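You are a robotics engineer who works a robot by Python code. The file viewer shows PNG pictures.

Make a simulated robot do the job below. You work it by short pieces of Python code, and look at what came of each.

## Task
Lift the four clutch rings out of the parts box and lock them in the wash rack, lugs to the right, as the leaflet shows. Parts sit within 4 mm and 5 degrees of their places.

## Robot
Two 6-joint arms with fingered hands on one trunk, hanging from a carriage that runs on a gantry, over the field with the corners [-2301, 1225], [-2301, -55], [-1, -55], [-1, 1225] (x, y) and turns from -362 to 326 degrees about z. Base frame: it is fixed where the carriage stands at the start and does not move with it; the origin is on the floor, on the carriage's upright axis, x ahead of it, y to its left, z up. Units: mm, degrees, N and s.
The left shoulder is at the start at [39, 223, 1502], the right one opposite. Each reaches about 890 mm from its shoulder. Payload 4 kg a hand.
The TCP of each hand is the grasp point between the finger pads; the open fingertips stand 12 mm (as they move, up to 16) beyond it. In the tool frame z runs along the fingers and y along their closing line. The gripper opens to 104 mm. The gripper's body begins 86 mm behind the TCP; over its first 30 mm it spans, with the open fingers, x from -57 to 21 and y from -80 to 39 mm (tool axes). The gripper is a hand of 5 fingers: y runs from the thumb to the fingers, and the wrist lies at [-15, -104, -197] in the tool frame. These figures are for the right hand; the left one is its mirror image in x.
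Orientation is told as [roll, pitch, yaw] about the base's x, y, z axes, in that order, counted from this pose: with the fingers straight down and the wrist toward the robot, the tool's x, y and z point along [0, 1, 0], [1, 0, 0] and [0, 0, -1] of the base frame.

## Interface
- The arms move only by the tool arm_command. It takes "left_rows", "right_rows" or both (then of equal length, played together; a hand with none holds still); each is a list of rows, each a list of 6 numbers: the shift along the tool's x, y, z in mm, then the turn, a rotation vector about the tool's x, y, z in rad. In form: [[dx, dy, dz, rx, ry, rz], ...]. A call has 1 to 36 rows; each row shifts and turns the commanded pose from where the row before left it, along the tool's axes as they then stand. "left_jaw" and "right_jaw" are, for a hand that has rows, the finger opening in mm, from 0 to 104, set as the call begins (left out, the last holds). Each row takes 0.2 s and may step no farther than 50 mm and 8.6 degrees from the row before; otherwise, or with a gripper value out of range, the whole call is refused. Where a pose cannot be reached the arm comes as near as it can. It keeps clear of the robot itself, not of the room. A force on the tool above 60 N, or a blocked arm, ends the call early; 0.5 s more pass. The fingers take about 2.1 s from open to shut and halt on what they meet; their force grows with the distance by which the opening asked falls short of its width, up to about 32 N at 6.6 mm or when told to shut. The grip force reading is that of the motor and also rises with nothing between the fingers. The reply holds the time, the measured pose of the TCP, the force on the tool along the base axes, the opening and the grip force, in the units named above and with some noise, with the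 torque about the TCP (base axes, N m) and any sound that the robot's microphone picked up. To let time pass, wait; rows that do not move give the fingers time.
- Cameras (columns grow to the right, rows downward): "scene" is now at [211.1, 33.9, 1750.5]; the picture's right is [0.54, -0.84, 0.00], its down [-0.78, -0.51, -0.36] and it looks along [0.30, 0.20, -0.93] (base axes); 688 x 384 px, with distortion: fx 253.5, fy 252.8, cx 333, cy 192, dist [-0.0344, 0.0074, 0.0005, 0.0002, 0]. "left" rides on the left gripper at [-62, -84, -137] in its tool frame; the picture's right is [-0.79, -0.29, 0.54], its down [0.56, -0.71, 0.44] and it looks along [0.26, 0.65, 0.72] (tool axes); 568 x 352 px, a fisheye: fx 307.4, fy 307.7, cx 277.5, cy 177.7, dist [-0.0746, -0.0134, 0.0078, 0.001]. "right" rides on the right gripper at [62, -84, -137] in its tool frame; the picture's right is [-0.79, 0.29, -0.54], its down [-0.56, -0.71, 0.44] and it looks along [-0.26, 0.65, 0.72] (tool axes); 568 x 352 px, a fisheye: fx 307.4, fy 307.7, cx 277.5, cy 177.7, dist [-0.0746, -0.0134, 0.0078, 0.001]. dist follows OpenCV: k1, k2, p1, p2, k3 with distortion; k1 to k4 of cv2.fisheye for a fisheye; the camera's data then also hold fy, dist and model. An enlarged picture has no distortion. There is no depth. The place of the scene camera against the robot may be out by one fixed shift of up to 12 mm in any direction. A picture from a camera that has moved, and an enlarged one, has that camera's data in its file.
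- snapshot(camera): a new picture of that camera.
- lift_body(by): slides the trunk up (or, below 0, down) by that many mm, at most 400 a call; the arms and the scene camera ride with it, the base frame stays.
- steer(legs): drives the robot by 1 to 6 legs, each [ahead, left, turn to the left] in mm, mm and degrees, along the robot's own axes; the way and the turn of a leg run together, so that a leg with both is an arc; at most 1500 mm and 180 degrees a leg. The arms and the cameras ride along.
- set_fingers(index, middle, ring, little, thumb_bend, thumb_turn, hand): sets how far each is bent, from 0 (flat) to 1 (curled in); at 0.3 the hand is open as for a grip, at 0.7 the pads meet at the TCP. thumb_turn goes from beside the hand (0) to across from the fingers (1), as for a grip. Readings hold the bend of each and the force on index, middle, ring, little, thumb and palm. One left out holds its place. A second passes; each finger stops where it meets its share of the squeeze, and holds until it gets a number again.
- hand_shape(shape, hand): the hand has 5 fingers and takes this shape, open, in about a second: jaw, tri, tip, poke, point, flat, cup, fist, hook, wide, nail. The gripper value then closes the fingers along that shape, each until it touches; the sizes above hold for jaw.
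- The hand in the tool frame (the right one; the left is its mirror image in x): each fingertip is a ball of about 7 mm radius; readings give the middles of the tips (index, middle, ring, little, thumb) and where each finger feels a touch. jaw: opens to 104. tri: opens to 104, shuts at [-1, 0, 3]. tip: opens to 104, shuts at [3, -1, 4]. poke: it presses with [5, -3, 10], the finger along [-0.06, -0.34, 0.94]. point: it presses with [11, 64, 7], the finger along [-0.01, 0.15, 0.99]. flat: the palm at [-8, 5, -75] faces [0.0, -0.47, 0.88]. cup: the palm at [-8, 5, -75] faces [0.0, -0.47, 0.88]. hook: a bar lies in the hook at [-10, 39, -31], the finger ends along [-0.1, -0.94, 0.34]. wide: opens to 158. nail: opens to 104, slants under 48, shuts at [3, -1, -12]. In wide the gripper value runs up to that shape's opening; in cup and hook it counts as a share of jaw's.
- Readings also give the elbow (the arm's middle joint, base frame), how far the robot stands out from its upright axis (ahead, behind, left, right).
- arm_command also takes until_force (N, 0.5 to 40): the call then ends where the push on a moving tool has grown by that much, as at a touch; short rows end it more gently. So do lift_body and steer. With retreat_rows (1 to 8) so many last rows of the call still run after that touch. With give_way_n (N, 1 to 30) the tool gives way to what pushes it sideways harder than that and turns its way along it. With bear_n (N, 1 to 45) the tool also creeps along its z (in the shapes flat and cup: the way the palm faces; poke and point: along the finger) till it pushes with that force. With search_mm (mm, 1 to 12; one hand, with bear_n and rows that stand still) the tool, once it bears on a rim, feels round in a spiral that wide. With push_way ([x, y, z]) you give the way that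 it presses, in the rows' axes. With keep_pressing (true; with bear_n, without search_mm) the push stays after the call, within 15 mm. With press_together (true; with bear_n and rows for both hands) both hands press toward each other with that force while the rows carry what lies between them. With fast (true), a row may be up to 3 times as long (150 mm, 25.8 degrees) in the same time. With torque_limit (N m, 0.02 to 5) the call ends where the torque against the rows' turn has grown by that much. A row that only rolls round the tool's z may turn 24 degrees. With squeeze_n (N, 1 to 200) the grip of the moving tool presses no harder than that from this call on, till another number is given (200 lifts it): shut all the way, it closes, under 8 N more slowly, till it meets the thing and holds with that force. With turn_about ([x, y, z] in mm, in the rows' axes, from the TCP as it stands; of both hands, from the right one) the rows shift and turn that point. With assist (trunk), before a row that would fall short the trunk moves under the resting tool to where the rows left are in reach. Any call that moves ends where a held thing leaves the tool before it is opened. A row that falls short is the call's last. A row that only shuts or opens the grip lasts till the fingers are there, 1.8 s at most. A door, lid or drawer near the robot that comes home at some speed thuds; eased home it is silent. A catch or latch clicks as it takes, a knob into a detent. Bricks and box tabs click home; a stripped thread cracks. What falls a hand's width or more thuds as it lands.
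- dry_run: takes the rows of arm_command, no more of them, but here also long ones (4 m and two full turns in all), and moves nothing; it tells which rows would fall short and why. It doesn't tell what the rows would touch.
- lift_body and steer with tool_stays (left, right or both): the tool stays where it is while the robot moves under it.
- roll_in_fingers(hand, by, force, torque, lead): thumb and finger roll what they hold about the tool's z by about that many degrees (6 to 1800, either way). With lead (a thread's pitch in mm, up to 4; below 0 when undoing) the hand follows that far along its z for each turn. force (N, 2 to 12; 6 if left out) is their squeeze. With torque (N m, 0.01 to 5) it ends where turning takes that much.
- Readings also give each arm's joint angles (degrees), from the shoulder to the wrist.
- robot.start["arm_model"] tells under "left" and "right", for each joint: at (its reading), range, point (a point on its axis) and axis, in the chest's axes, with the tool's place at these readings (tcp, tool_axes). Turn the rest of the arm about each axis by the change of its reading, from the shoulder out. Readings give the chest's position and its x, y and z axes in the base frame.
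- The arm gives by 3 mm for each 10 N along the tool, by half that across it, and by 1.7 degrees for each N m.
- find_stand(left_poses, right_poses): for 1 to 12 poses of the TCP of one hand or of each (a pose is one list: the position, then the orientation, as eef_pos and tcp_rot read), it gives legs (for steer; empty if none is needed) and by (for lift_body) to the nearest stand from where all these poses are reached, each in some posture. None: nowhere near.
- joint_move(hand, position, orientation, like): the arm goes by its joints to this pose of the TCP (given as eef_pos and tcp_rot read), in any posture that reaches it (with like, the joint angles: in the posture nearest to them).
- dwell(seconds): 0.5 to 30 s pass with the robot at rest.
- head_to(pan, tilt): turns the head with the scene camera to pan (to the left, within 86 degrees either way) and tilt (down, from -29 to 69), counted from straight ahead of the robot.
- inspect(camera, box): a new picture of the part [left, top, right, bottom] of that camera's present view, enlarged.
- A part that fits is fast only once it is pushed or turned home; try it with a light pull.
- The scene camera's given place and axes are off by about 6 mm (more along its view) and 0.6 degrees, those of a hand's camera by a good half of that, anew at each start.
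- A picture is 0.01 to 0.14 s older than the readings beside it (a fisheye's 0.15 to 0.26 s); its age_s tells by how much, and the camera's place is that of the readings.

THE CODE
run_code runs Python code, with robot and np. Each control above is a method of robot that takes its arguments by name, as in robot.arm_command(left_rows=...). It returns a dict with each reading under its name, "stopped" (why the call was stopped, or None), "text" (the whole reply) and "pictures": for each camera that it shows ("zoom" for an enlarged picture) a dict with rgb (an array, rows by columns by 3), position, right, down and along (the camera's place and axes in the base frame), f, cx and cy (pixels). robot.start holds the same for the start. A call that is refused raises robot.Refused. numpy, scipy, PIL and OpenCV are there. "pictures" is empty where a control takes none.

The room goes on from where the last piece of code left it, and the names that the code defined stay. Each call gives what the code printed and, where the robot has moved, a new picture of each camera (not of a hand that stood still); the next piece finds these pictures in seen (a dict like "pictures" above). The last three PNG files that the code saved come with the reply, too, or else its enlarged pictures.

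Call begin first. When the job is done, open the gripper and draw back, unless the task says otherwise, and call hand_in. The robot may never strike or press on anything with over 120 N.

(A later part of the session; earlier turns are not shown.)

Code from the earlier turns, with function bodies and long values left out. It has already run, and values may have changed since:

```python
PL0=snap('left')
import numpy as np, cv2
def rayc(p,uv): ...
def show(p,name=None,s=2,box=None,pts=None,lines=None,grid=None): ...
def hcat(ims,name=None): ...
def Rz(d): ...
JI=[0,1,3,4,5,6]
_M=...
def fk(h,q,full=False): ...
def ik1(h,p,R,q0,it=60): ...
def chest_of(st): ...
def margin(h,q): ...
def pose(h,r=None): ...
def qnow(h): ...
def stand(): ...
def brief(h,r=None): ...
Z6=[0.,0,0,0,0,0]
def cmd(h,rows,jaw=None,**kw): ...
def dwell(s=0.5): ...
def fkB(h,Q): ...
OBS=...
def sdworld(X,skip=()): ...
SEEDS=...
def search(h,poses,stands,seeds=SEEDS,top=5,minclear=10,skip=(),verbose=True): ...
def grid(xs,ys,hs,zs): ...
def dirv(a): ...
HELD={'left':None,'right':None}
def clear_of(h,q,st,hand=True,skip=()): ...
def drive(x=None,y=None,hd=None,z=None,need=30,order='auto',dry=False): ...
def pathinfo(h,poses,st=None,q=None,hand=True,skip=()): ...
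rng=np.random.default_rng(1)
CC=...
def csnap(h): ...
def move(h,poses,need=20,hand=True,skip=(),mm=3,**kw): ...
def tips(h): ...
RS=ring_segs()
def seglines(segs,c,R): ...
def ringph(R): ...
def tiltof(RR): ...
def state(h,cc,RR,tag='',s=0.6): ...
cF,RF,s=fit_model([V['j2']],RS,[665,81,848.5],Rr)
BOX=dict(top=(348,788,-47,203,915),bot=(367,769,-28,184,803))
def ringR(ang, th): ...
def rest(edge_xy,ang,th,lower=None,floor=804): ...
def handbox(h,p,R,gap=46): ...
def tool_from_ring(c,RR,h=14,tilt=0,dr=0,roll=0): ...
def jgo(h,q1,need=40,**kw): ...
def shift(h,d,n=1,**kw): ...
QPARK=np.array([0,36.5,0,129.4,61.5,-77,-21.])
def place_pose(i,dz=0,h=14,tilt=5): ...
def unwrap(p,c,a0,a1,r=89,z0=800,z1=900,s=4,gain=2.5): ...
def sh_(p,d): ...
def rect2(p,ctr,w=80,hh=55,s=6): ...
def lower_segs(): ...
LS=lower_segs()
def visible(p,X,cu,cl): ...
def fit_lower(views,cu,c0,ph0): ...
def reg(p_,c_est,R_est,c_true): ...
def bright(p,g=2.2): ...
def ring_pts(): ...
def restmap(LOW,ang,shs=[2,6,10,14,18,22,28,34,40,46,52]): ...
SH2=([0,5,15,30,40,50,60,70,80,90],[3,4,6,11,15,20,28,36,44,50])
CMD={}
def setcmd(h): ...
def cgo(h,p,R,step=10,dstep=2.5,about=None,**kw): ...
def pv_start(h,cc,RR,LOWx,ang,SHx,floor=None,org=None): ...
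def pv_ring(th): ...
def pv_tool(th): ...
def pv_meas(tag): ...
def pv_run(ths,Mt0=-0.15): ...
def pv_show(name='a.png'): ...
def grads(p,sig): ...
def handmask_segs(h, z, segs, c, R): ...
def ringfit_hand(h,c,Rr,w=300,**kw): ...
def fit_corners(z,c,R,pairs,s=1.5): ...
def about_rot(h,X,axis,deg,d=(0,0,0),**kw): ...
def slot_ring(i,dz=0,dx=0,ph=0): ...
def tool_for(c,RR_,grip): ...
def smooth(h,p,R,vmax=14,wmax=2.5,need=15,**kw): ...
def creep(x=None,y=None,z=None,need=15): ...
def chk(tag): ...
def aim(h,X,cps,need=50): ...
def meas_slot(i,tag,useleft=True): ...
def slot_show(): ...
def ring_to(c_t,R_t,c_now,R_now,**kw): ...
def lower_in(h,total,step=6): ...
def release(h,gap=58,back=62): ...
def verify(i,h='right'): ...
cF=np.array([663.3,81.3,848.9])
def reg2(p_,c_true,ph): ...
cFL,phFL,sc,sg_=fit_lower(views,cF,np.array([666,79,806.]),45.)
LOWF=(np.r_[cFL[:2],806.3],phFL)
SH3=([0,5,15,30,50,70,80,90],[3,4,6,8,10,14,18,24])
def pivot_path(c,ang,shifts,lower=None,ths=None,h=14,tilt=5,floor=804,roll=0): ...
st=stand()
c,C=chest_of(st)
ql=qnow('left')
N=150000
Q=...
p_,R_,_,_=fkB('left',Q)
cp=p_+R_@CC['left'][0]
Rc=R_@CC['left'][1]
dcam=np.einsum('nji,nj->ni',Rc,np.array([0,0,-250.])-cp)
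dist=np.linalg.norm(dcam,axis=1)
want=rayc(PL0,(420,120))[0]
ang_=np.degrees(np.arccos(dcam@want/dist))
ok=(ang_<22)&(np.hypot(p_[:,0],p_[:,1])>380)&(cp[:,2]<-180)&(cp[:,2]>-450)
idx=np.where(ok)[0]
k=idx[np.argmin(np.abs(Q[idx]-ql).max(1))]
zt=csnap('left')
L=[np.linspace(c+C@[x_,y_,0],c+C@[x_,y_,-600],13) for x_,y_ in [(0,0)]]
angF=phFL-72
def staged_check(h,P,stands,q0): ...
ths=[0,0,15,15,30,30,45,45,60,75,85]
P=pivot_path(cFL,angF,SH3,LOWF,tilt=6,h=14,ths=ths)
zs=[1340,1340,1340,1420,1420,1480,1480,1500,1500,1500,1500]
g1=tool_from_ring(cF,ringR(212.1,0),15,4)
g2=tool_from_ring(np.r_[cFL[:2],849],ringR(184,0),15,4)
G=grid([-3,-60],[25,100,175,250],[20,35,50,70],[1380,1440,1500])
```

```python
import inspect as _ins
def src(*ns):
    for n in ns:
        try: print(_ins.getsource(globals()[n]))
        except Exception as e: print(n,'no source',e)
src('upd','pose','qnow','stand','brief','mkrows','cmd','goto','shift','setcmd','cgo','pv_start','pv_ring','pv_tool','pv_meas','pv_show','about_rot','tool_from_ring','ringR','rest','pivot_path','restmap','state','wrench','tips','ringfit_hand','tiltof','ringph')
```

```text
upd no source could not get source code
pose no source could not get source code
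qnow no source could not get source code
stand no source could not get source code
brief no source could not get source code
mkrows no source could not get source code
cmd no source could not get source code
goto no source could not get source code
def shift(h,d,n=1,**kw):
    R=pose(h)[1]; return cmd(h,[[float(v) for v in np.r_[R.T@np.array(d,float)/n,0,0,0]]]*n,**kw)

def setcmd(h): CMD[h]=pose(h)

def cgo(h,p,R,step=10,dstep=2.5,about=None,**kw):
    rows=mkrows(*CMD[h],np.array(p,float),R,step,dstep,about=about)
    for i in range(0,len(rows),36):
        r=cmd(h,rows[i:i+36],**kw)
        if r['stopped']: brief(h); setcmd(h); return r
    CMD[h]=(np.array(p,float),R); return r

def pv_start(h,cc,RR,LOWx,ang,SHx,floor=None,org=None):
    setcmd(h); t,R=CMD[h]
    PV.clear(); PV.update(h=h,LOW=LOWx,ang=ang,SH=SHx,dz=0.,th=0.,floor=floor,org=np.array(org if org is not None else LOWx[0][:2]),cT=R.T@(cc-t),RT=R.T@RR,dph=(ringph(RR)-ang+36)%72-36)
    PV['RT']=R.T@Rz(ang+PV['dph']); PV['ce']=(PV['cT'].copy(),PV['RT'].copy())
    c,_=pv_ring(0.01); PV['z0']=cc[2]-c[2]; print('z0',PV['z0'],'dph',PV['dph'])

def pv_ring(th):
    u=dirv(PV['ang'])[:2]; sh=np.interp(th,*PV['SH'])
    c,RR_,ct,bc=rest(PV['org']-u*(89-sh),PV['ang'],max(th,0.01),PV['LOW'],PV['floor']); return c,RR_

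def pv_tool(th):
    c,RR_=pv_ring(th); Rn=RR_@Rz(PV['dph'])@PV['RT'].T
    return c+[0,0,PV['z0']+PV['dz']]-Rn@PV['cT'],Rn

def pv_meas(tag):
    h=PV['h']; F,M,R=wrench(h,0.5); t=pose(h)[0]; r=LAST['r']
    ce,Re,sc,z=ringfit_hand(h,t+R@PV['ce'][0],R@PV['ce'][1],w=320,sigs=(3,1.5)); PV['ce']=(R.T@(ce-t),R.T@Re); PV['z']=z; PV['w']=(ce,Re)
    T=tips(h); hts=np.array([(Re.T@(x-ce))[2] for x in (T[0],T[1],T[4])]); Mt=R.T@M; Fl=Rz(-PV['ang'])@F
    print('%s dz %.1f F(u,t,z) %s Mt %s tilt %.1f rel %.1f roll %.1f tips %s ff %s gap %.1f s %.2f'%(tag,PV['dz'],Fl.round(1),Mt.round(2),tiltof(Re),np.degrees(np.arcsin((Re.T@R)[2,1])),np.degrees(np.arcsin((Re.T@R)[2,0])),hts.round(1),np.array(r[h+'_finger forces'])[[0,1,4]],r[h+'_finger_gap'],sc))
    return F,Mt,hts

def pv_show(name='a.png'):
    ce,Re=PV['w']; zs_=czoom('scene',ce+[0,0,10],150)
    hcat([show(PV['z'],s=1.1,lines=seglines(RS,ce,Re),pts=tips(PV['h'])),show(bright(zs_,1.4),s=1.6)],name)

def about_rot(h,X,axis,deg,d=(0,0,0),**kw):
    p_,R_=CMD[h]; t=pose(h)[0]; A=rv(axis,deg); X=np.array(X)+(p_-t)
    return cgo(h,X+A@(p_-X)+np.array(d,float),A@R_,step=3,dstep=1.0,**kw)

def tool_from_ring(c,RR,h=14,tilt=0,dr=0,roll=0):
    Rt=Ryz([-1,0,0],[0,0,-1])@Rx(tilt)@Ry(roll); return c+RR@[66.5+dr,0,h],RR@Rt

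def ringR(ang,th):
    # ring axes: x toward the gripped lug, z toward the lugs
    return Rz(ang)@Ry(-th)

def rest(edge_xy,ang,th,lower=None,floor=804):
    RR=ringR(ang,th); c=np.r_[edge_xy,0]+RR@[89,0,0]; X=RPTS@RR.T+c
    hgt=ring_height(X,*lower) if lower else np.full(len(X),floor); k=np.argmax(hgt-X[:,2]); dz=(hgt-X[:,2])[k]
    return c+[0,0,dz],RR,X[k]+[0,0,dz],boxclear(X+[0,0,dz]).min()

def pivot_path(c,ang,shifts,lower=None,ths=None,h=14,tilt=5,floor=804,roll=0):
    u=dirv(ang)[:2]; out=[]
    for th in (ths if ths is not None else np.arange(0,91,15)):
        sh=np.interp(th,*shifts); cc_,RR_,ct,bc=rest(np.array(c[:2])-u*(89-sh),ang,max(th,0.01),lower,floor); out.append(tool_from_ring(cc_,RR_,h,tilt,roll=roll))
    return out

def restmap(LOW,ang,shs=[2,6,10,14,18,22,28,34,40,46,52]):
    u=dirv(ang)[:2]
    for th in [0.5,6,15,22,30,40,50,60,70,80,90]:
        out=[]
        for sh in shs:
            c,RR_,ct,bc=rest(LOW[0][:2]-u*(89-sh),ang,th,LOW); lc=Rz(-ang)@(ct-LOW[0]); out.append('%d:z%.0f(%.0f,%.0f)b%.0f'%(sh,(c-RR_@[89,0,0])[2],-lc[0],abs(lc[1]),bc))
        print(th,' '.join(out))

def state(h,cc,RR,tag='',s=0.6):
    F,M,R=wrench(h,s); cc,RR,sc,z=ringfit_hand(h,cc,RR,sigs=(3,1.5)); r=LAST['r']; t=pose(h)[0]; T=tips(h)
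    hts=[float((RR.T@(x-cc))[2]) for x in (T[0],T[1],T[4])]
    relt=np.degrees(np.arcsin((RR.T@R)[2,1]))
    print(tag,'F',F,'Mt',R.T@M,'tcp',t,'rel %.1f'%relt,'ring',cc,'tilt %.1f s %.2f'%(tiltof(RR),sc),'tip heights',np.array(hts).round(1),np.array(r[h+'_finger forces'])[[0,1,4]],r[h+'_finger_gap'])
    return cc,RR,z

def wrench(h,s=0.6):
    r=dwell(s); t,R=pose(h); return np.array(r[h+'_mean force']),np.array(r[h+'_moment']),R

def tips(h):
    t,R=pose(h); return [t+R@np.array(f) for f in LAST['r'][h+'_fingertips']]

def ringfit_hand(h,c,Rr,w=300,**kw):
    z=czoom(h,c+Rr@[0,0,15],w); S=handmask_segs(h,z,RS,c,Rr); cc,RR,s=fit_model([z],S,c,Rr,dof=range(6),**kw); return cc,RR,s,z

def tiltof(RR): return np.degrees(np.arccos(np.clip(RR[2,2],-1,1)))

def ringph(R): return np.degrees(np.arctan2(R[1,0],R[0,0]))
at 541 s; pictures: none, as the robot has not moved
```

```python
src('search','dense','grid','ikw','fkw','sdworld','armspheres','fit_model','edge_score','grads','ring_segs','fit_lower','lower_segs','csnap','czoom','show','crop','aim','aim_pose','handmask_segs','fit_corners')
print(OBS); print(HELD); print(BOX); print(g1,g2,angF,cF,ringph(RF),LOWF,SH3,SH2)
```

```text
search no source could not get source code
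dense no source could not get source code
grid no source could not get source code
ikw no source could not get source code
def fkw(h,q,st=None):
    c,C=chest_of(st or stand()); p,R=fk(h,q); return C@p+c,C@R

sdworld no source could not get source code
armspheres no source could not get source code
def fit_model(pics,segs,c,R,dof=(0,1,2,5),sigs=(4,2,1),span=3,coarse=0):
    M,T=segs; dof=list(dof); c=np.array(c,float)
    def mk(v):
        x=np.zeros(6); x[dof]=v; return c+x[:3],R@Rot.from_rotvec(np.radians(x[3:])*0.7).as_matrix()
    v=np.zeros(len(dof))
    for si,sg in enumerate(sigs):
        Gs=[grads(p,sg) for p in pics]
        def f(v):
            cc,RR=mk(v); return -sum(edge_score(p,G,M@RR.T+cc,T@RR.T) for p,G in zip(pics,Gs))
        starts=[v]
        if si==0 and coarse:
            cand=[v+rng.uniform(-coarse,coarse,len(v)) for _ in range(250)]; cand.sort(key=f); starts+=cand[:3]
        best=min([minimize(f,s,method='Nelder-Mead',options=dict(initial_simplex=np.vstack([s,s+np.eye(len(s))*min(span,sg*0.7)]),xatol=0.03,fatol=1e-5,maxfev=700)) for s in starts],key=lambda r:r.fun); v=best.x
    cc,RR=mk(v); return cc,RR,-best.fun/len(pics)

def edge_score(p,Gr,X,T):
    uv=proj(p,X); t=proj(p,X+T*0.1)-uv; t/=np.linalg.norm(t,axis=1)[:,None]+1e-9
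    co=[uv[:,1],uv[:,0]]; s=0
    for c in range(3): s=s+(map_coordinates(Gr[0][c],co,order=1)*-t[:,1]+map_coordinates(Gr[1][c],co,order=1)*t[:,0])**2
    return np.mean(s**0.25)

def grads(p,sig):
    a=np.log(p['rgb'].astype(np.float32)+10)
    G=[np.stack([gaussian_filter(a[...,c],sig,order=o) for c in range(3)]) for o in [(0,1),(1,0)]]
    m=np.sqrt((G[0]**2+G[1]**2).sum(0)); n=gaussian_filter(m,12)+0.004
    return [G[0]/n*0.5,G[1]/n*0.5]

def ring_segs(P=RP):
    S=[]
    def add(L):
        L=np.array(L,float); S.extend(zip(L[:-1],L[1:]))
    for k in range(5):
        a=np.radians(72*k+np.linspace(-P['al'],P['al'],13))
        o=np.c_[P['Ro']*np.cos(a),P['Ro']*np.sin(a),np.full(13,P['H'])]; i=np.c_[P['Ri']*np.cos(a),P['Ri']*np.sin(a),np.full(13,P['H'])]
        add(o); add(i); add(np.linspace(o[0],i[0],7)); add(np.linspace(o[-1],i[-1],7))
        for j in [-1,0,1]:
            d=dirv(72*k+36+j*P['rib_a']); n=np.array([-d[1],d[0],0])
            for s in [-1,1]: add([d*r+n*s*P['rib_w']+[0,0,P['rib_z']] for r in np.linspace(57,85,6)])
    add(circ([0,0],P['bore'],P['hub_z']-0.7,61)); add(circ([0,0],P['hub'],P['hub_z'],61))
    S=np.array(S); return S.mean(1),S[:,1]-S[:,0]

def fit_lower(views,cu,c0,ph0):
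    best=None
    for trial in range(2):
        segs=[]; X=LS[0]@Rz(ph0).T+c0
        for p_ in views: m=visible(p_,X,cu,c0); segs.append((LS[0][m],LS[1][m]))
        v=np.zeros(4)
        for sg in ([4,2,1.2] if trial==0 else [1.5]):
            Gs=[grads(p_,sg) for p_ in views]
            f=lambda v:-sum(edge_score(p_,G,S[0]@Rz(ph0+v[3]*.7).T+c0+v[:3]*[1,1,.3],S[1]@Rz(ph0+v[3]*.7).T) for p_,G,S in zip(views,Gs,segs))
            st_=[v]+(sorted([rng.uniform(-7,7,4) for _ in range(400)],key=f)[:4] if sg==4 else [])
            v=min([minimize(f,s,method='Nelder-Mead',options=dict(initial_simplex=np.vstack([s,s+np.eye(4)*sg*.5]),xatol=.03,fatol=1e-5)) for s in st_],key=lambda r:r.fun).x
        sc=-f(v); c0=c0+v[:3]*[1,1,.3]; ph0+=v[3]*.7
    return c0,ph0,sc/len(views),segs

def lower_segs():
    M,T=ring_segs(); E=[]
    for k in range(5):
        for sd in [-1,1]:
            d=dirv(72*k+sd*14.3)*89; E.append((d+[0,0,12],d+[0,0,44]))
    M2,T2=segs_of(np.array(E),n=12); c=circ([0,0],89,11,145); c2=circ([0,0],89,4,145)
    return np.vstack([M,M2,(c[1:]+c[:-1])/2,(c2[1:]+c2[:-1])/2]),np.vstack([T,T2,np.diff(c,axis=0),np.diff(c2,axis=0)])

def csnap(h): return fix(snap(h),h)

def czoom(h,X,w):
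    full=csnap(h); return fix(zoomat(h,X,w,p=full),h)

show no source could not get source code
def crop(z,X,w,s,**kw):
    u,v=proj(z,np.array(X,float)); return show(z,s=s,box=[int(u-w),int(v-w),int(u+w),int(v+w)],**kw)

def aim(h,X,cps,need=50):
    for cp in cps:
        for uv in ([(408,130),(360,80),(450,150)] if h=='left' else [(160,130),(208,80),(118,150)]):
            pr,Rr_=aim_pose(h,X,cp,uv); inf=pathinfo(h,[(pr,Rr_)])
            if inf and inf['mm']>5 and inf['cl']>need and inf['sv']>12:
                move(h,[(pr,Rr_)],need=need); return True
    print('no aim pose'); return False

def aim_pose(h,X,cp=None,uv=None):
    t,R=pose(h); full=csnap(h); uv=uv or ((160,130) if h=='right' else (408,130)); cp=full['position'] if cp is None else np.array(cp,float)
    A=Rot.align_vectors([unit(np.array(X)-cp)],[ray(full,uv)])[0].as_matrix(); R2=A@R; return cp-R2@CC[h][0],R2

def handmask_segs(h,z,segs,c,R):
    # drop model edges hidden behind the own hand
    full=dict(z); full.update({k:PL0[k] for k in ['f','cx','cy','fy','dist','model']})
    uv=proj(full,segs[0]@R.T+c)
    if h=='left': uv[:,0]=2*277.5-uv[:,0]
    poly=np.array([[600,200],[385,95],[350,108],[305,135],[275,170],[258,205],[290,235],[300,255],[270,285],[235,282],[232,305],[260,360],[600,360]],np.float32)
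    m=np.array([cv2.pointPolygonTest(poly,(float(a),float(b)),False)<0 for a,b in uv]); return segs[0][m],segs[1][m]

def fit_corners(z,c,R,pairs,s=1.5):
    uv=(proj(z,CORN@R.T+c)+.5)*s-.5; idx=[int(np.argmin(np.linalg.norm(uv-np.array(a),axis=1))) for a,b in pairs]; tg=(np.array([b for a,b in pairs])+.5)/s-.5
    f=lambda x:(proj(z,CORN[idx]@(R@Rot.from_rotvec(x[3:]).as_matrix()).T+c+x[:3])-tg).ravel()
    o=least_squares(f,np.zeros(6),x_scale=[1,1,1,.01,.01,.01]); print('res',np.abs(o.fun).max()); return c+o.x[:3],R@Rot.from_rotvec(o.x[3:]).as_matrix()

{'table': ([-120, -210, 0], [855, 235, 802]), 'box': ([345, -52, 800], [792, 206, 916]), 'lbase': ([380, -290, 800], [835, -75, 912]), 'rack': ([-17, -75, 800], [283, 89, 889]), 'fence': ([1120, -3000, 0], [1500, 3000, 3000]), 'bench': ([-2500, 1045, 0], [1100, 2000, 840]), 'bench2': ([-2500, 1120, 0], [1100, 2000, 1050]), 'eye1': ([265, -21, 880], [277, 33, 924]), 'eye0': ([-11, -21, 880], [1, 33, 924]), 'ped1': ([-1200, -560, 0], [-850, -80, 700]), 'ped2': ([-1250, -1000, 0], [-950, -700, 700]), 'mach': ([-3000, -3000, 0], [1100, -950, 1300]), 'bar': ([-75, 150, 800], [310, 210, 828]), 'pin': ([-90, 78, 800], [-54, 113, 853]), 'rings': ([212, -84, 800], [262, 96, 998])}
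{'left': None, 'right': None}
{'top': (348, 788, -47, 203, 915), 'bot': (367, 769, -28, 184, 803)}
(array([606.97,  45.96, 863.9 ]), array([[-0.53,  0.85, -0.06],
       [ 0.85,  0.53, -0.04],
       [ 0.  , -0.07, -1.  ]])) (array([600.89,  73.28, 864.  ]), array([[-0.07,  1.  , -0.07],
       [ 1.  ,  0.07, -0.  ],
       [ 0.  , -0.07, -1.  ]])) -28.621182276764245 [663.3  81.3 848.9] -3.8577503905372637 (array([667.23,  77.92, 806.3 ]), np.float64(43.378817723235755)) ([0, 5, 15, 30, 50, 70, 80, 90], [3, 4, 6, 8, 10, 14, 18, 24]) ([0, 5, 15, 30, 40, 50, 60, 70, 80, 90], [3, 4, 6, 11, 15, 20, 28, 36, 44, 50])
at 541 s; pictures: none, as the robot has not moved
```

```python
print(stand(),qnow('right'),qnow('left'),pose('right')[0])
ST=(-60,250,35,1500)
ph=(g1[0]+[0,0,130],g1[1])
q1=np.array([-8,47,0,90,45,-48,3.])
c,C=chest_of(ST); q1,e=ik1('right',C.T@(ph[0]-c),C.T@ph[1],q1,80); print(q1,e)
s0=np.array(stand()); 
for z in [1500,1550,1600]:
    s=s0.copy(); s[3]=z
    q0=qnow('right')
    print(z,[round(clear_of('right',q0+(q1-q0)*f,s)) for f in np.linspace(0,1,9)],[round(clear_of('right',q1,s+(np.r_[ST[:3],z]-s)*f)) for f in np.linspace(0,1,9)],[round(clear_of('left',qnow('left'),s+(np.r_[ST[:3],z]-s)*f)) for f in np.linspace(0,1,9)])
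print(pathinfo('right',[g1,g2],st=ST,q=q1,hand=False), handbox('right',*g1,60),handbox('right',*g2,60))
```

```text
(-568.8, 168.8, np.float64(40.03885821022854), 1480.4) [-24.7  57.7   0.  115.1   1.2 -59.9 -96.7] [  0.   36.6   0.  129.3  61.6 -77.  -21. ] [ 151.     1.5 1163.4]
[ -8.26  46.78   0.    89.55  44.95 -48.47   3.4 ] 0.00017764085765486337
1500 [128, 108, 90, 73, 58, 45, 34, 24, 17] [17, -24, -17, -11, 33, 58, 58, 58, 58] [437, 429, 421, 414, 406, 399, 392, 384, 377]
1550 [173, 152, 133, 115, 99, 84, 70, 58, 46] [46, 26, 28, 39, 62, 108, 108, 108, 108] [458, 451, 444, 436, 429, 422, 414, 407, 399]
1600 [219, 198, 178, 160, 144, 129, 114, 101, 89] [89, 76, 77, 89, 104, 141, 158, 152, 154] [482, 475, 467, 460, 452, 445, 437, 430, 423]
{'q': array([  3.6,  23.9,   0. ,  62.8,   8.6, -38.6,  30. ]), 'mm': 47, 'cl': 40, 'sv': 52} 46.93387795372335 62.83994002938947
at 541 s; pictures: none, as the robot has not moved
```

```python
drive(z=1600,x=stand()[0],y=stand()[1],hd=stand()[2])
jgo('right',q1)
drive(-60,250,35,1600)
drive(-60,250,35,1500)
dwell(0.6); print(stand(),pose('right')[0],ph[0])
```

```text
drive clearance 112
stand [-570.1   169.7    40.04 1597.7 ]
jgo clear 87
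right t=549 stop: None pos [ 113.2   25.1 1093.2] rot [ 0.4  3.9 37. ] F [-0.4 -0.6 -1. ] M [-0.02  0.01 -0.02] gap 57.7 grip 0.1 ff [0. 0. 0. 0. 0. 0.] q [ -8.2  46.9   0.   89.5  45.4 -48.5   3.5]
   > right joints allow a turn about the tool's z of: [160.0, -80.0]
drive clearance 76
stand [ -60.9   251.7    35.03 1602.1 ]
drive clearance 57
stand [ -60.6   249.8    35.05 1500.5 ]
(-60.6, 249.8, np.float64(35.048813270218), 1500.4) [607.1  46.2 993.1] [606.97  45.96 993.9 ]
at 557 s; pictures: scene, right, left
```

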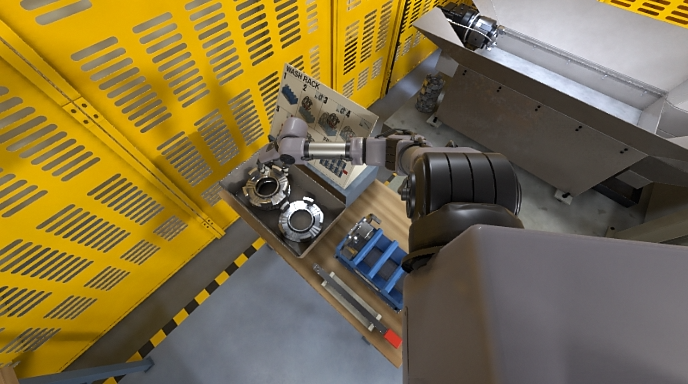

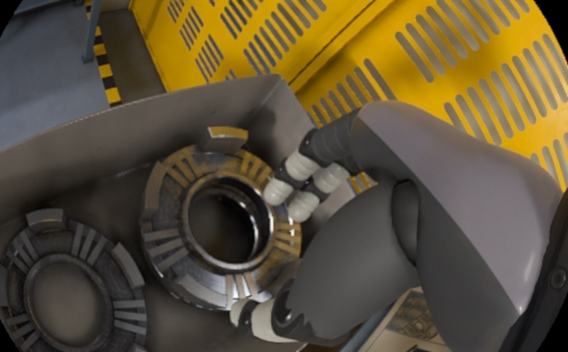

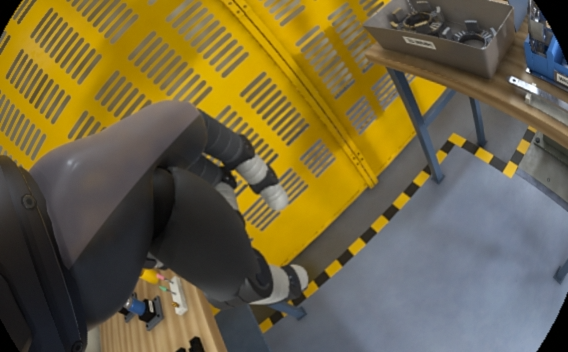

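```python
h='right'
cc,RR,sc,z=ringfit_hand(h,cF,RF,w=260,sigs=(4,2,1.2)); print(cc,ringph(RR),tiltof(RR),sc)
cNB=np.array([473.6,79.3,806.]); 
c2,R2,sc2,z2=ringfit_hand(h,cNB,Rz(4.2),w=200,sigs=(4,2,1.2)); print(c2,ringph(R2),tiltof(R2),sc2)
hcat([show(bright(z,1.3),s=1.3,lines=seglines(RS,cc,RR)),show(bright(z2,1.8),s=1.3,lines=seglines(RS,c2,R2))],'a.png')
```

```text
[663.82  78.2  848.31] -3.889988397408651 0.27040483439999397 1.028787867736963
[471.75  78.73 804.47] 4.152376480591164 0.542544025723616 1.0204030366343193
at 557 s; pictures: a.png
```

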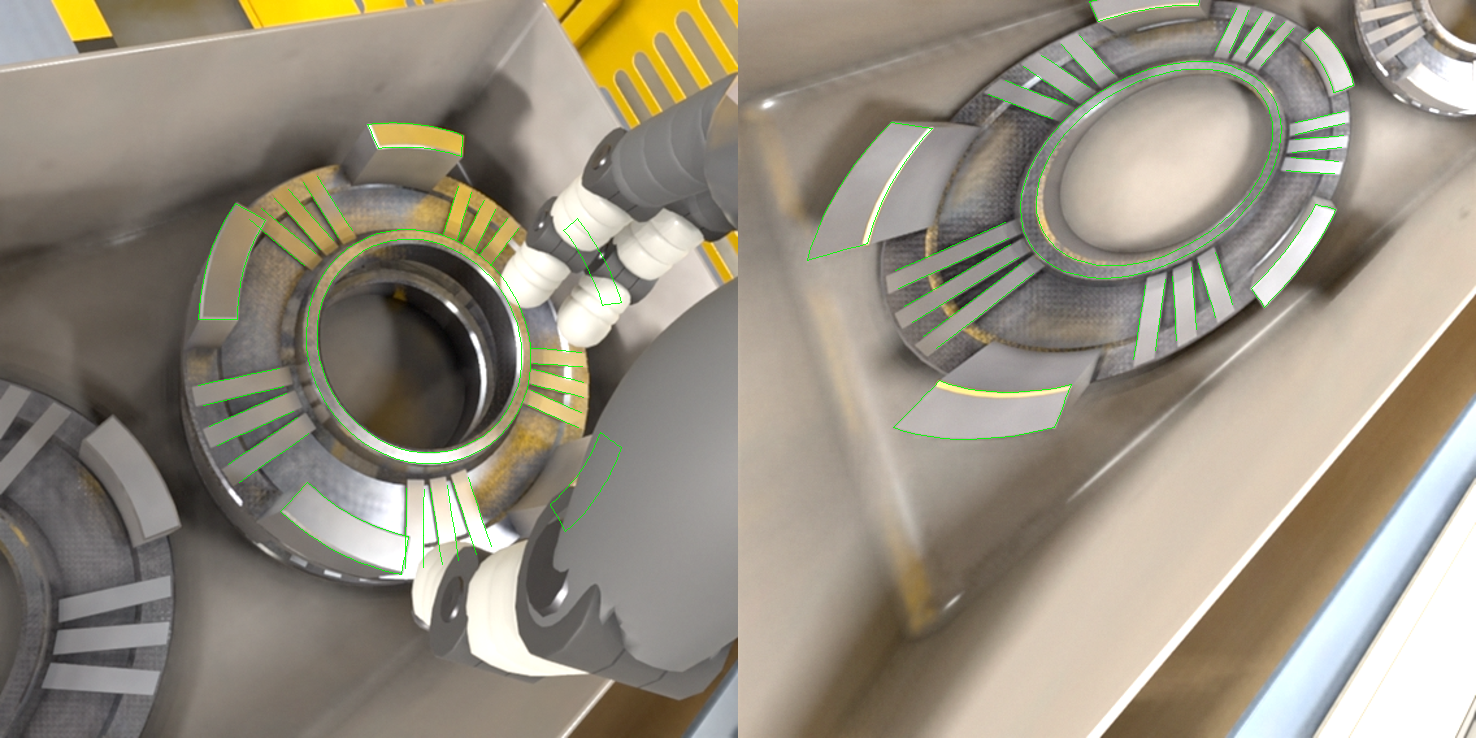

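```python
cF1=cc.copy(); RF1=Rz(ringph(RR)); zA=z
ang1=ringph(RR)+216
g=tool_from_ring(cF1,ringR(ang1,0),h=15.5,tilt=4,dr=-0.5)
move(h,[(g[0]+[0,0,62],g[1])],need=5,hand=False,jaw=60); dwell(0.6)
cc,RR,sc,z=ringfit_hand(h,cF1,RF1,w=330,sigs=(4,2,1.2)); print(cc,ringph(RR),tiltof(RR),sc)
zA2=dict(zA,position=zA['position']+cc-cF1)
cL,phL,scL,sg_=fit_lower([zA2,z],cc,cc+[3.9,-3.4,-42.6],43.4); print(cL,phL,scL,cL-cc)
hcat([show(bright(zA2,1.5),s=1.3,lines=seglines(sg_[0],cL,Rz(phL))),show(bright(z,1.5),s=1.3,lines=seglines(sg_[1],cL,Rz(phL)))],'a.png')
```

```text
path {'q': array([ -2.1,  38.3,   0. ,  75.5,  44.4, -43.9,  -8.8]), 'mm': 59, 'cl': 95, 'sv': 64}
right t=558 stop: None pos [608.7  44.  925.8] rot [ 0.2  4.  32. ] F [-0.1  0.3 -0.4] M [-0.02  0.    0.  ] gap 58.7 grip 0.0 ff [0.  0.  0.  0.  0.  0.1] q [ -1.9  38.    0.   75.3  44.1 -43.9  -8.7]
   > right joints allow a turn about the tool's z of: [130.0, -50.0]
[663.99  78.45 848.65] -3.8115511548529932 0.19830944080108942 1.0394242452121265
[668.5   75.33 804.59] 43.560248582674944 0.7140848431318922 [  4.51  -3.13 -44.06]
at 559 s; pictures: scene, right, a.png
```

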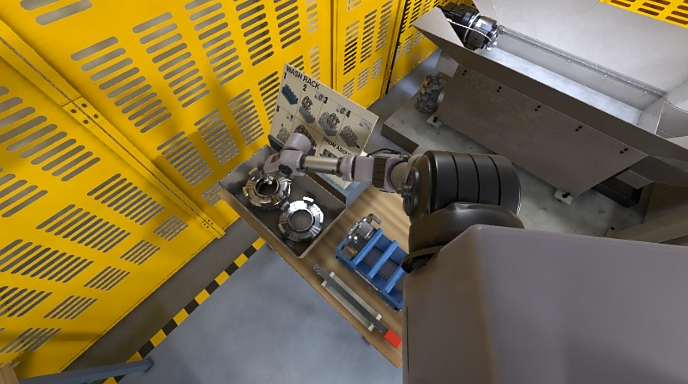

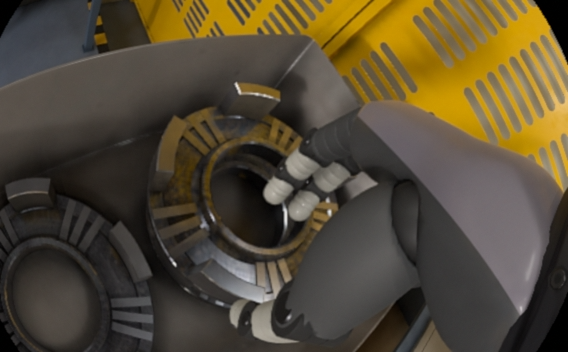

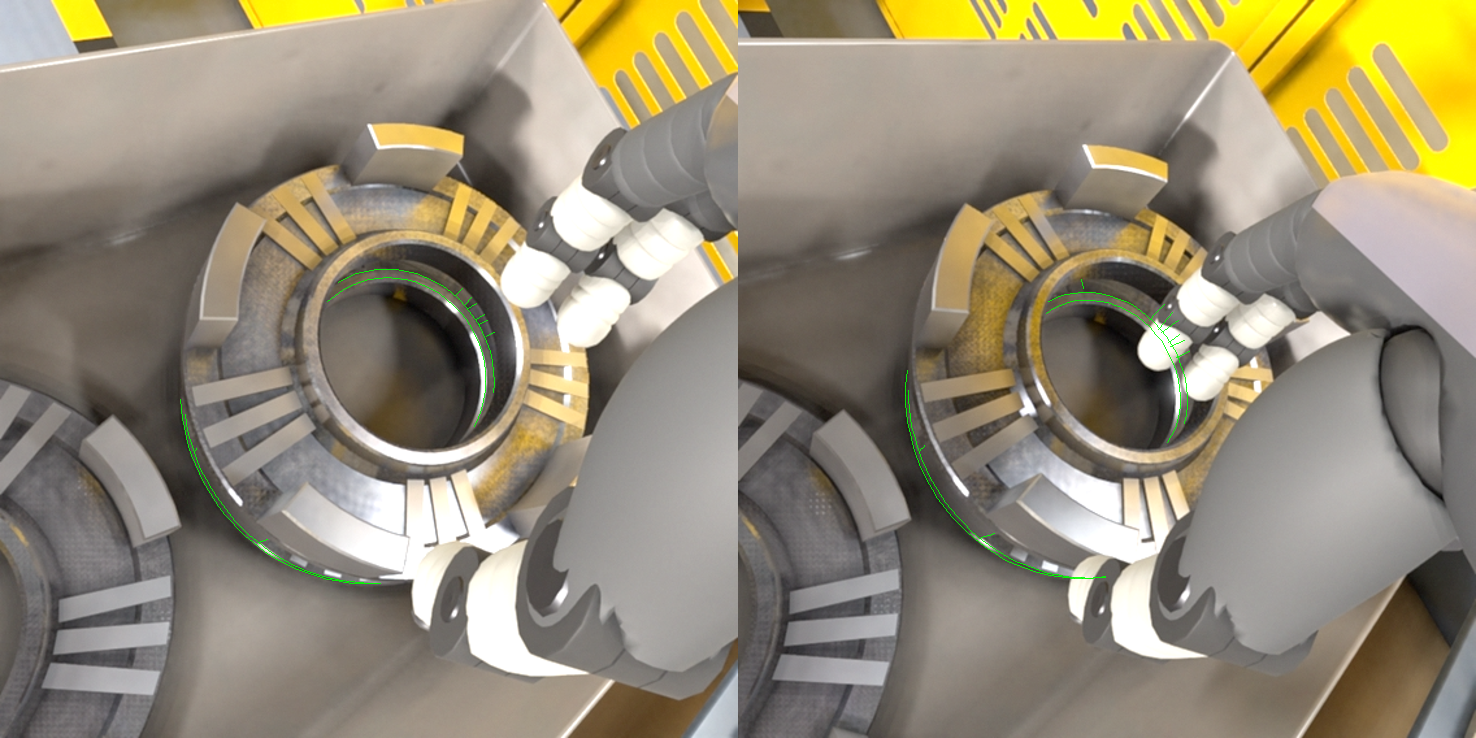

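```python
cF1=cc.copy(); RF1=Rz(ringph(RR)); ang1=ringph(RR)+216
dLF=np.array([4.3,-3.2,-42.8]); cLF=cF1+dLF; phLF=43.5
g=tool_from_ring(cF1,ringR(ang1,0),h=15.5,tilt=4,dr=-0.5)
setcmd(h); cgo(h,g[0]+[0,0,42],g[1])
r=cgo(h,g[0],g[1],step=5,until_force=4); print(r['stopped']); brief(h)
if not r['stopped']:
    cmd(h,[Z6]*6,jaw=0); brief(h)
    cc,RR,z=state(h,cF1,RF1,'grip')
    show(bright(z,1.3),s=1.3,lines=seglines(RS,cc,RR),pts=tips(h)).save('a.png')
```

```text
None
right t=562 stop: None pos [608.9  44.1 863.6] rot [ 0.   4.1 32.5] F [-0.1 -0.5  0.3] M [ 0.02 -0.02  0.01] gap 58.7 grip 0.0 ff [0.1 0.1 0.  0.  0.  0.1] q [  5.5  32.4   0.   58.6  48.  -37.8 -23. ]
   > right joints allow a turn about the tool's z of: [110.0, -30.0]
right t=564 stop: None pos [609.   44.4 863.6] rot [ 0.   4.1 32.5] F [ 0.4  0.6 -0.4] M [ 0.03  0.01 -0.01] gap 36.4 grip 32.4 ff [16.6 15.3  0.   0.1 30.5  0. ] q [  5.5  32.4   0.   58.6  48.  -37.8 -23. ]
   > right joints allow a turn about the tool's z of: [110.0, -30.0]
grip F [0.53 0.76 0.18] Mt [-0.02  0.01 -0.  ] tcp [609.   44.4 863.6] rel -3.4 ring [663.59  79.33 848.39] tilt 0.7 s 1.00 tip heights [ 8.8  9.2 13.3] [16.6 15.3 30.5] 36.4
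at 565 s; pictures: scene, right, a.png
```

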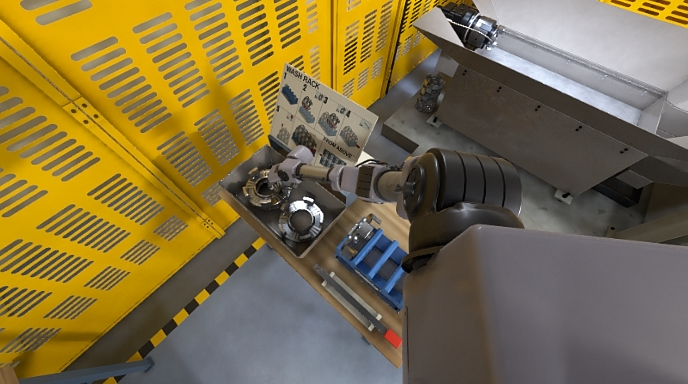

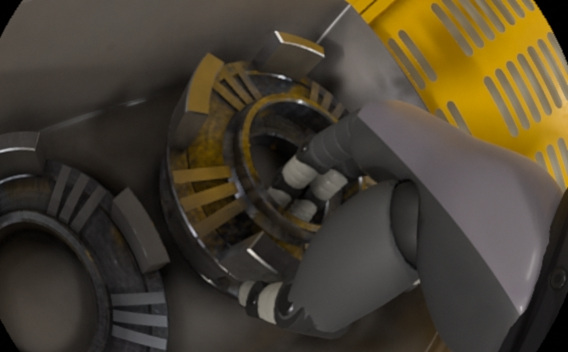

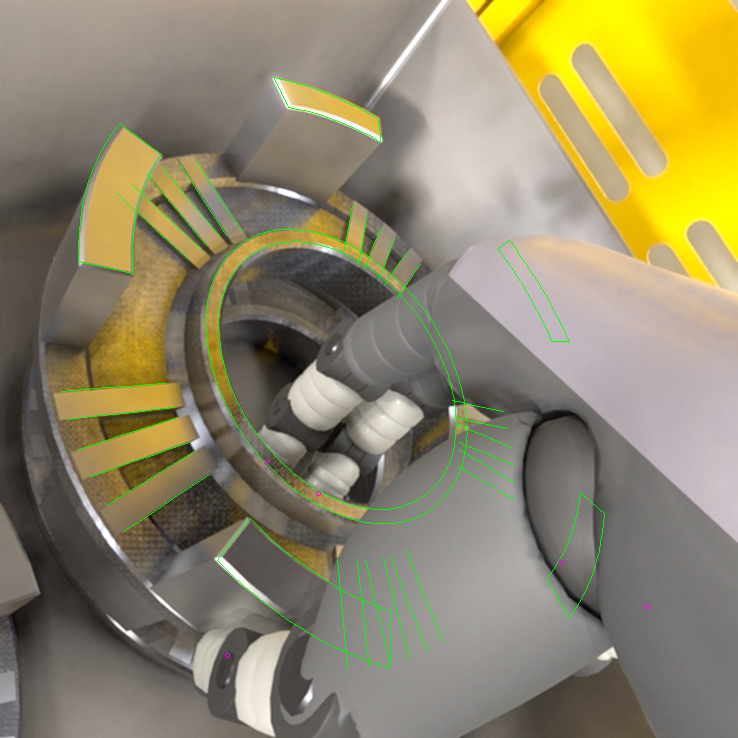

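```python
def turn_flat(h,cc,RR,tgt_c,tgt_ph,steps=3,lag=0):
    t,R=pose(h); cT=R.T@(cc-t); RT=R.T@RR
    ph0=ringph(RR); c0=cc.copy()
    for k in range(1,steps+1):
        f=k/steps; cN_=c0[:2]+(np.array(tgt_c[:2])-c0[:2])*f; phN=ph0+(tgt_ph-ph0)*f
        d=(phN-ringph(RR)+180)%360-180
        r=about_rot(h,cc,[0,0,1],d,d=np.r_[cN_-cc[:2],0])
        if r['stopped']: raise RuntimeError('stopped')
        t,R=pose(h); cc,RR,z=state(h,t+R@cT,R@RT,'turn %d'%k); t,R=pose(h); cT=R.T@(cc-t); RT=R.T@RR
        print('   phase %.1f'%ringph(RR))
    return cc,RR,z
setcmd(h); cgo(h,CMD[h][0]+[0,0,2.5],CMD[h][1],step=1)
cc,RR,z=state(h,cc,RR,'lift')
cc,RR,z=turn_flat(h,cc,RR,cLF,-28.5,steps=4)
show(bright(z,1.3),s=1.3,lines=seglines(RS,cc,RR),pts=tips(h)).save('a.png')
```

```text
lift F [ 3.56  1.54 -5.68] Mt [-0.02  0.01  0.03] tcp [607.5  43.3 863.8] rel -3.6 ring [662.91  78.41 847.95] tilt 0.6 s 1.01 tip heights [ 9.1  9.9 14.2] [18.2 15.3 29.2] 36.1
turn 1 F [ 0.44 -0.27 -5.73] Mt [-0.01  0.01 -0.38] tcp [604.6  47.8 864.6] rel -3.6 ring [661.2   79.73 848.66] tilt 0.5 s 1.01 tip heights [ 9.8 10.1 14.8] [14.3 16.4 29.5] 34.8
   phase -6.2
turn 2 F [-2.62  1.54 -5.13] Mt [ 0.01  0.02 -0.43] tcp [604.2  56.6 864. ] rel -3.4 ring [665.    78.44 848.29] tilt 0.5 s 1.00 tip heights [ 9.9 10.  13.5] [14.5 17.  30.5] 34.8
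   phase -16.7
turn 3 F [-1.17  2.38 -5.25] Mt [-0.07  0.02 -0.46] tcp [605.2  60.5 864.5] rel -3.3 ring [667.08  76.7  849.13] tilt 0.7 s 1.01 tip heights [ 9.3  9.4 14.1] [15.  18.3 30.6] 34.3
   phase -21.4
turn 4 F [-0.73  0.48 -2.76] Mt [-0.06 -0.   -0.45] tcp [605.2  66.3 864.5] rel -3.2 ring [668.45  75.33 849.28] tilt 0.6 s 1.01 tip heights [ 9.3  9.4 14. ] [14.9 18.5 31.2] 34.3
   phase -27.7
at 576 s; pictures: scene, right, a.png
```

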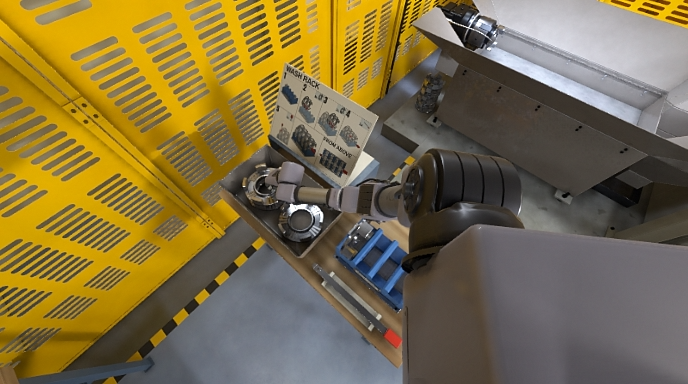

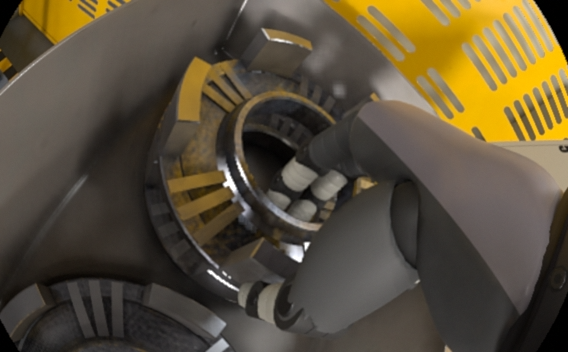

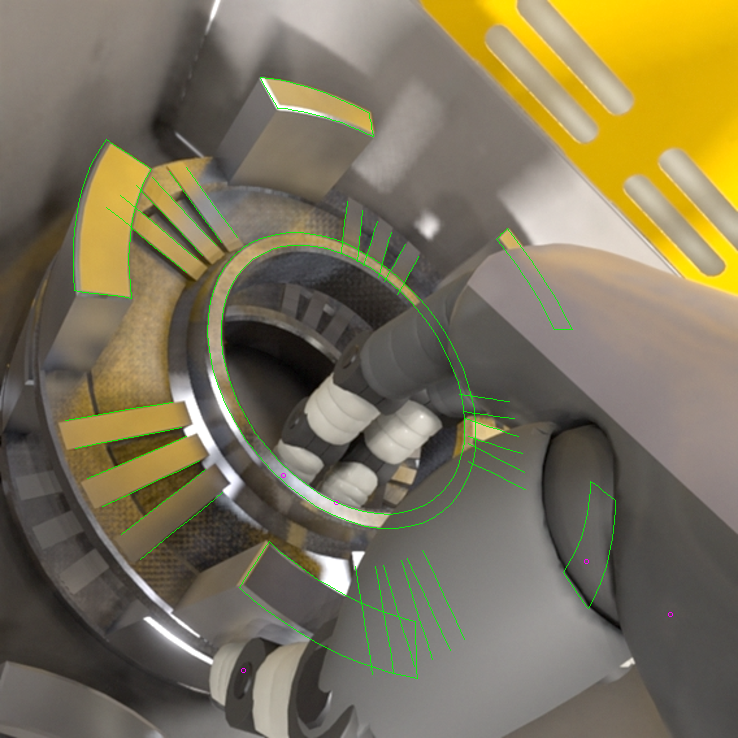

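```python
about_rot(h,cc,[0,0,1],1.5,d=(0,0,-1.5))
cmd(h,[Z6]*5,jaw=60); brief(h)
r=shift(h,[0,0,62],8,until_force=4); print(r['stopped']); dwell(0.6); setcmd(h)
cc,RR,sc,zB=ringfit_hand(h,cc,RR,w=330,sigs=(4,2,1.2)); print(cc,ringph(RR),tiltof(RR),sc)
cF2=cc.copy(); RF2=Rz(ringph(RR))
shift(h,[0,0,70],4); dwell(0.6); setcmd(h)
cc,RR,sc,z=ringfit_hand(h,cc,RR,w=260,sigs=(4,2,1.2)); print(cc,ringph(RR),tiltof(RR),sc)
zB2=dict(z,position=z['position']+cF2-cc)
cL,phL,scL,sg_=fit_lower([zB,zB2],cF2,cLF,43.5); print(cL,phL,scL,cL-cF2)
hcat([show(bright(zB,1.6),s=1.3,lines=seglines(sg_[0],cL,Rz(phL))),show(bright(zB2,1.6),s=1.3,lines=seglines(sg_[1],cL,Rz(phL)))],'a.png')
```

```text
right t=579 stop: None pos [605.5  64.3 863.6] rot [0.  4.2 4.8] F [0.2 0.3 0. ] M [ 0.03 -0.01  0.03] gap 60.4 grip 0.0 ff [0.  0.  0.1 0.  0.  0.1] q [  3.8  25.    0.   61.9  11.3 -38.   27.6]
   > right joints allow a turn about the tool's z of: [80.0, -60.0]
None
[669.12  75.66 848.57] -27.574282994879702 0.01974219564289652 1.0099679741794647
[669.55  75.36 848.08] -27.429638095794754 0.37536532606004597 1.0346770573396082
[669.93  76.53 788.5 ] 51.068621572537616 0.6720806176008464 [  0.81   0.86 -60.06]
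at 584 s; pictures: scene, right, a.png
```

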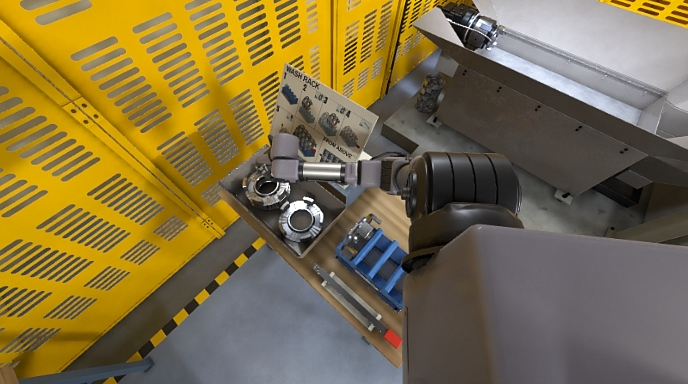

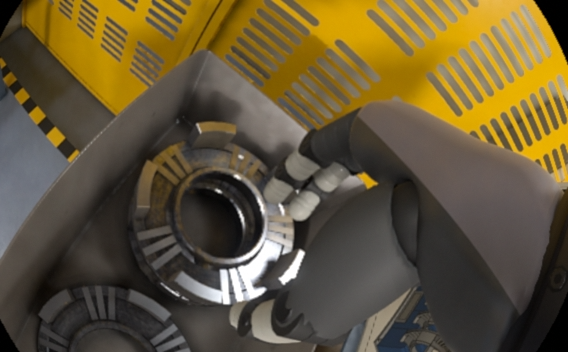

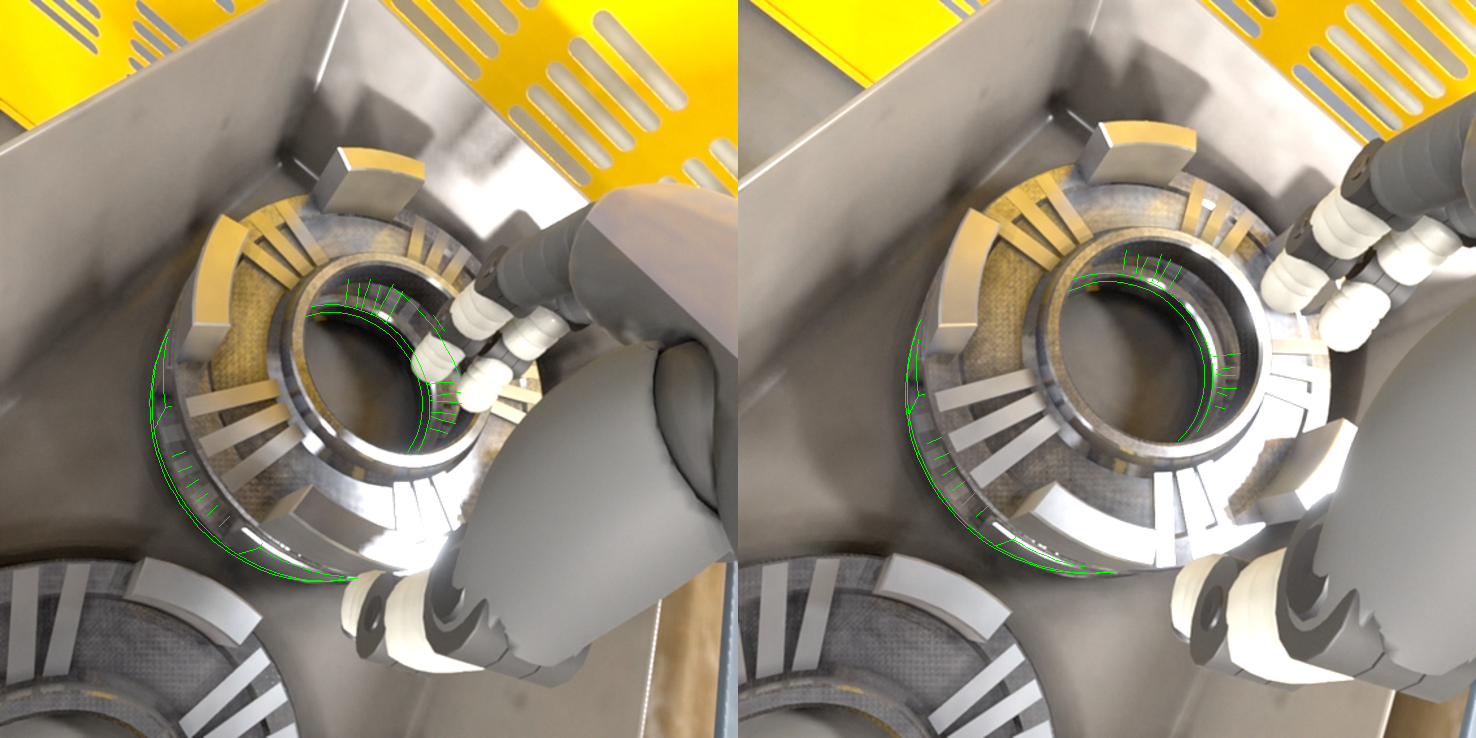

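```python
cL0=np.r_[cLF[:2]+[0.7,0.3],cF2[2]-42.8]
ims=[]
for p_ in [zB,zB2]:
    X=LS[0]@Rz(43.5).T+cL0; m=visible(p_,X,cF2,cL0)
    ims.append(show(bright(p_,1.8),s=2.4,box=[90,170,470,470],lines=seglines((LS[0][m],LS[1][m]),cL0,Rz(43.5))))
ims2=[show(bright(p_,1.8),s=2.4,box=[90,170,470,470]) for p_ in [zB,zB2]]
hcat(ims,'a.png'); hcat(ims2,'b.png')
```

```text
at 584 s; pictures: a.png, b.png
```

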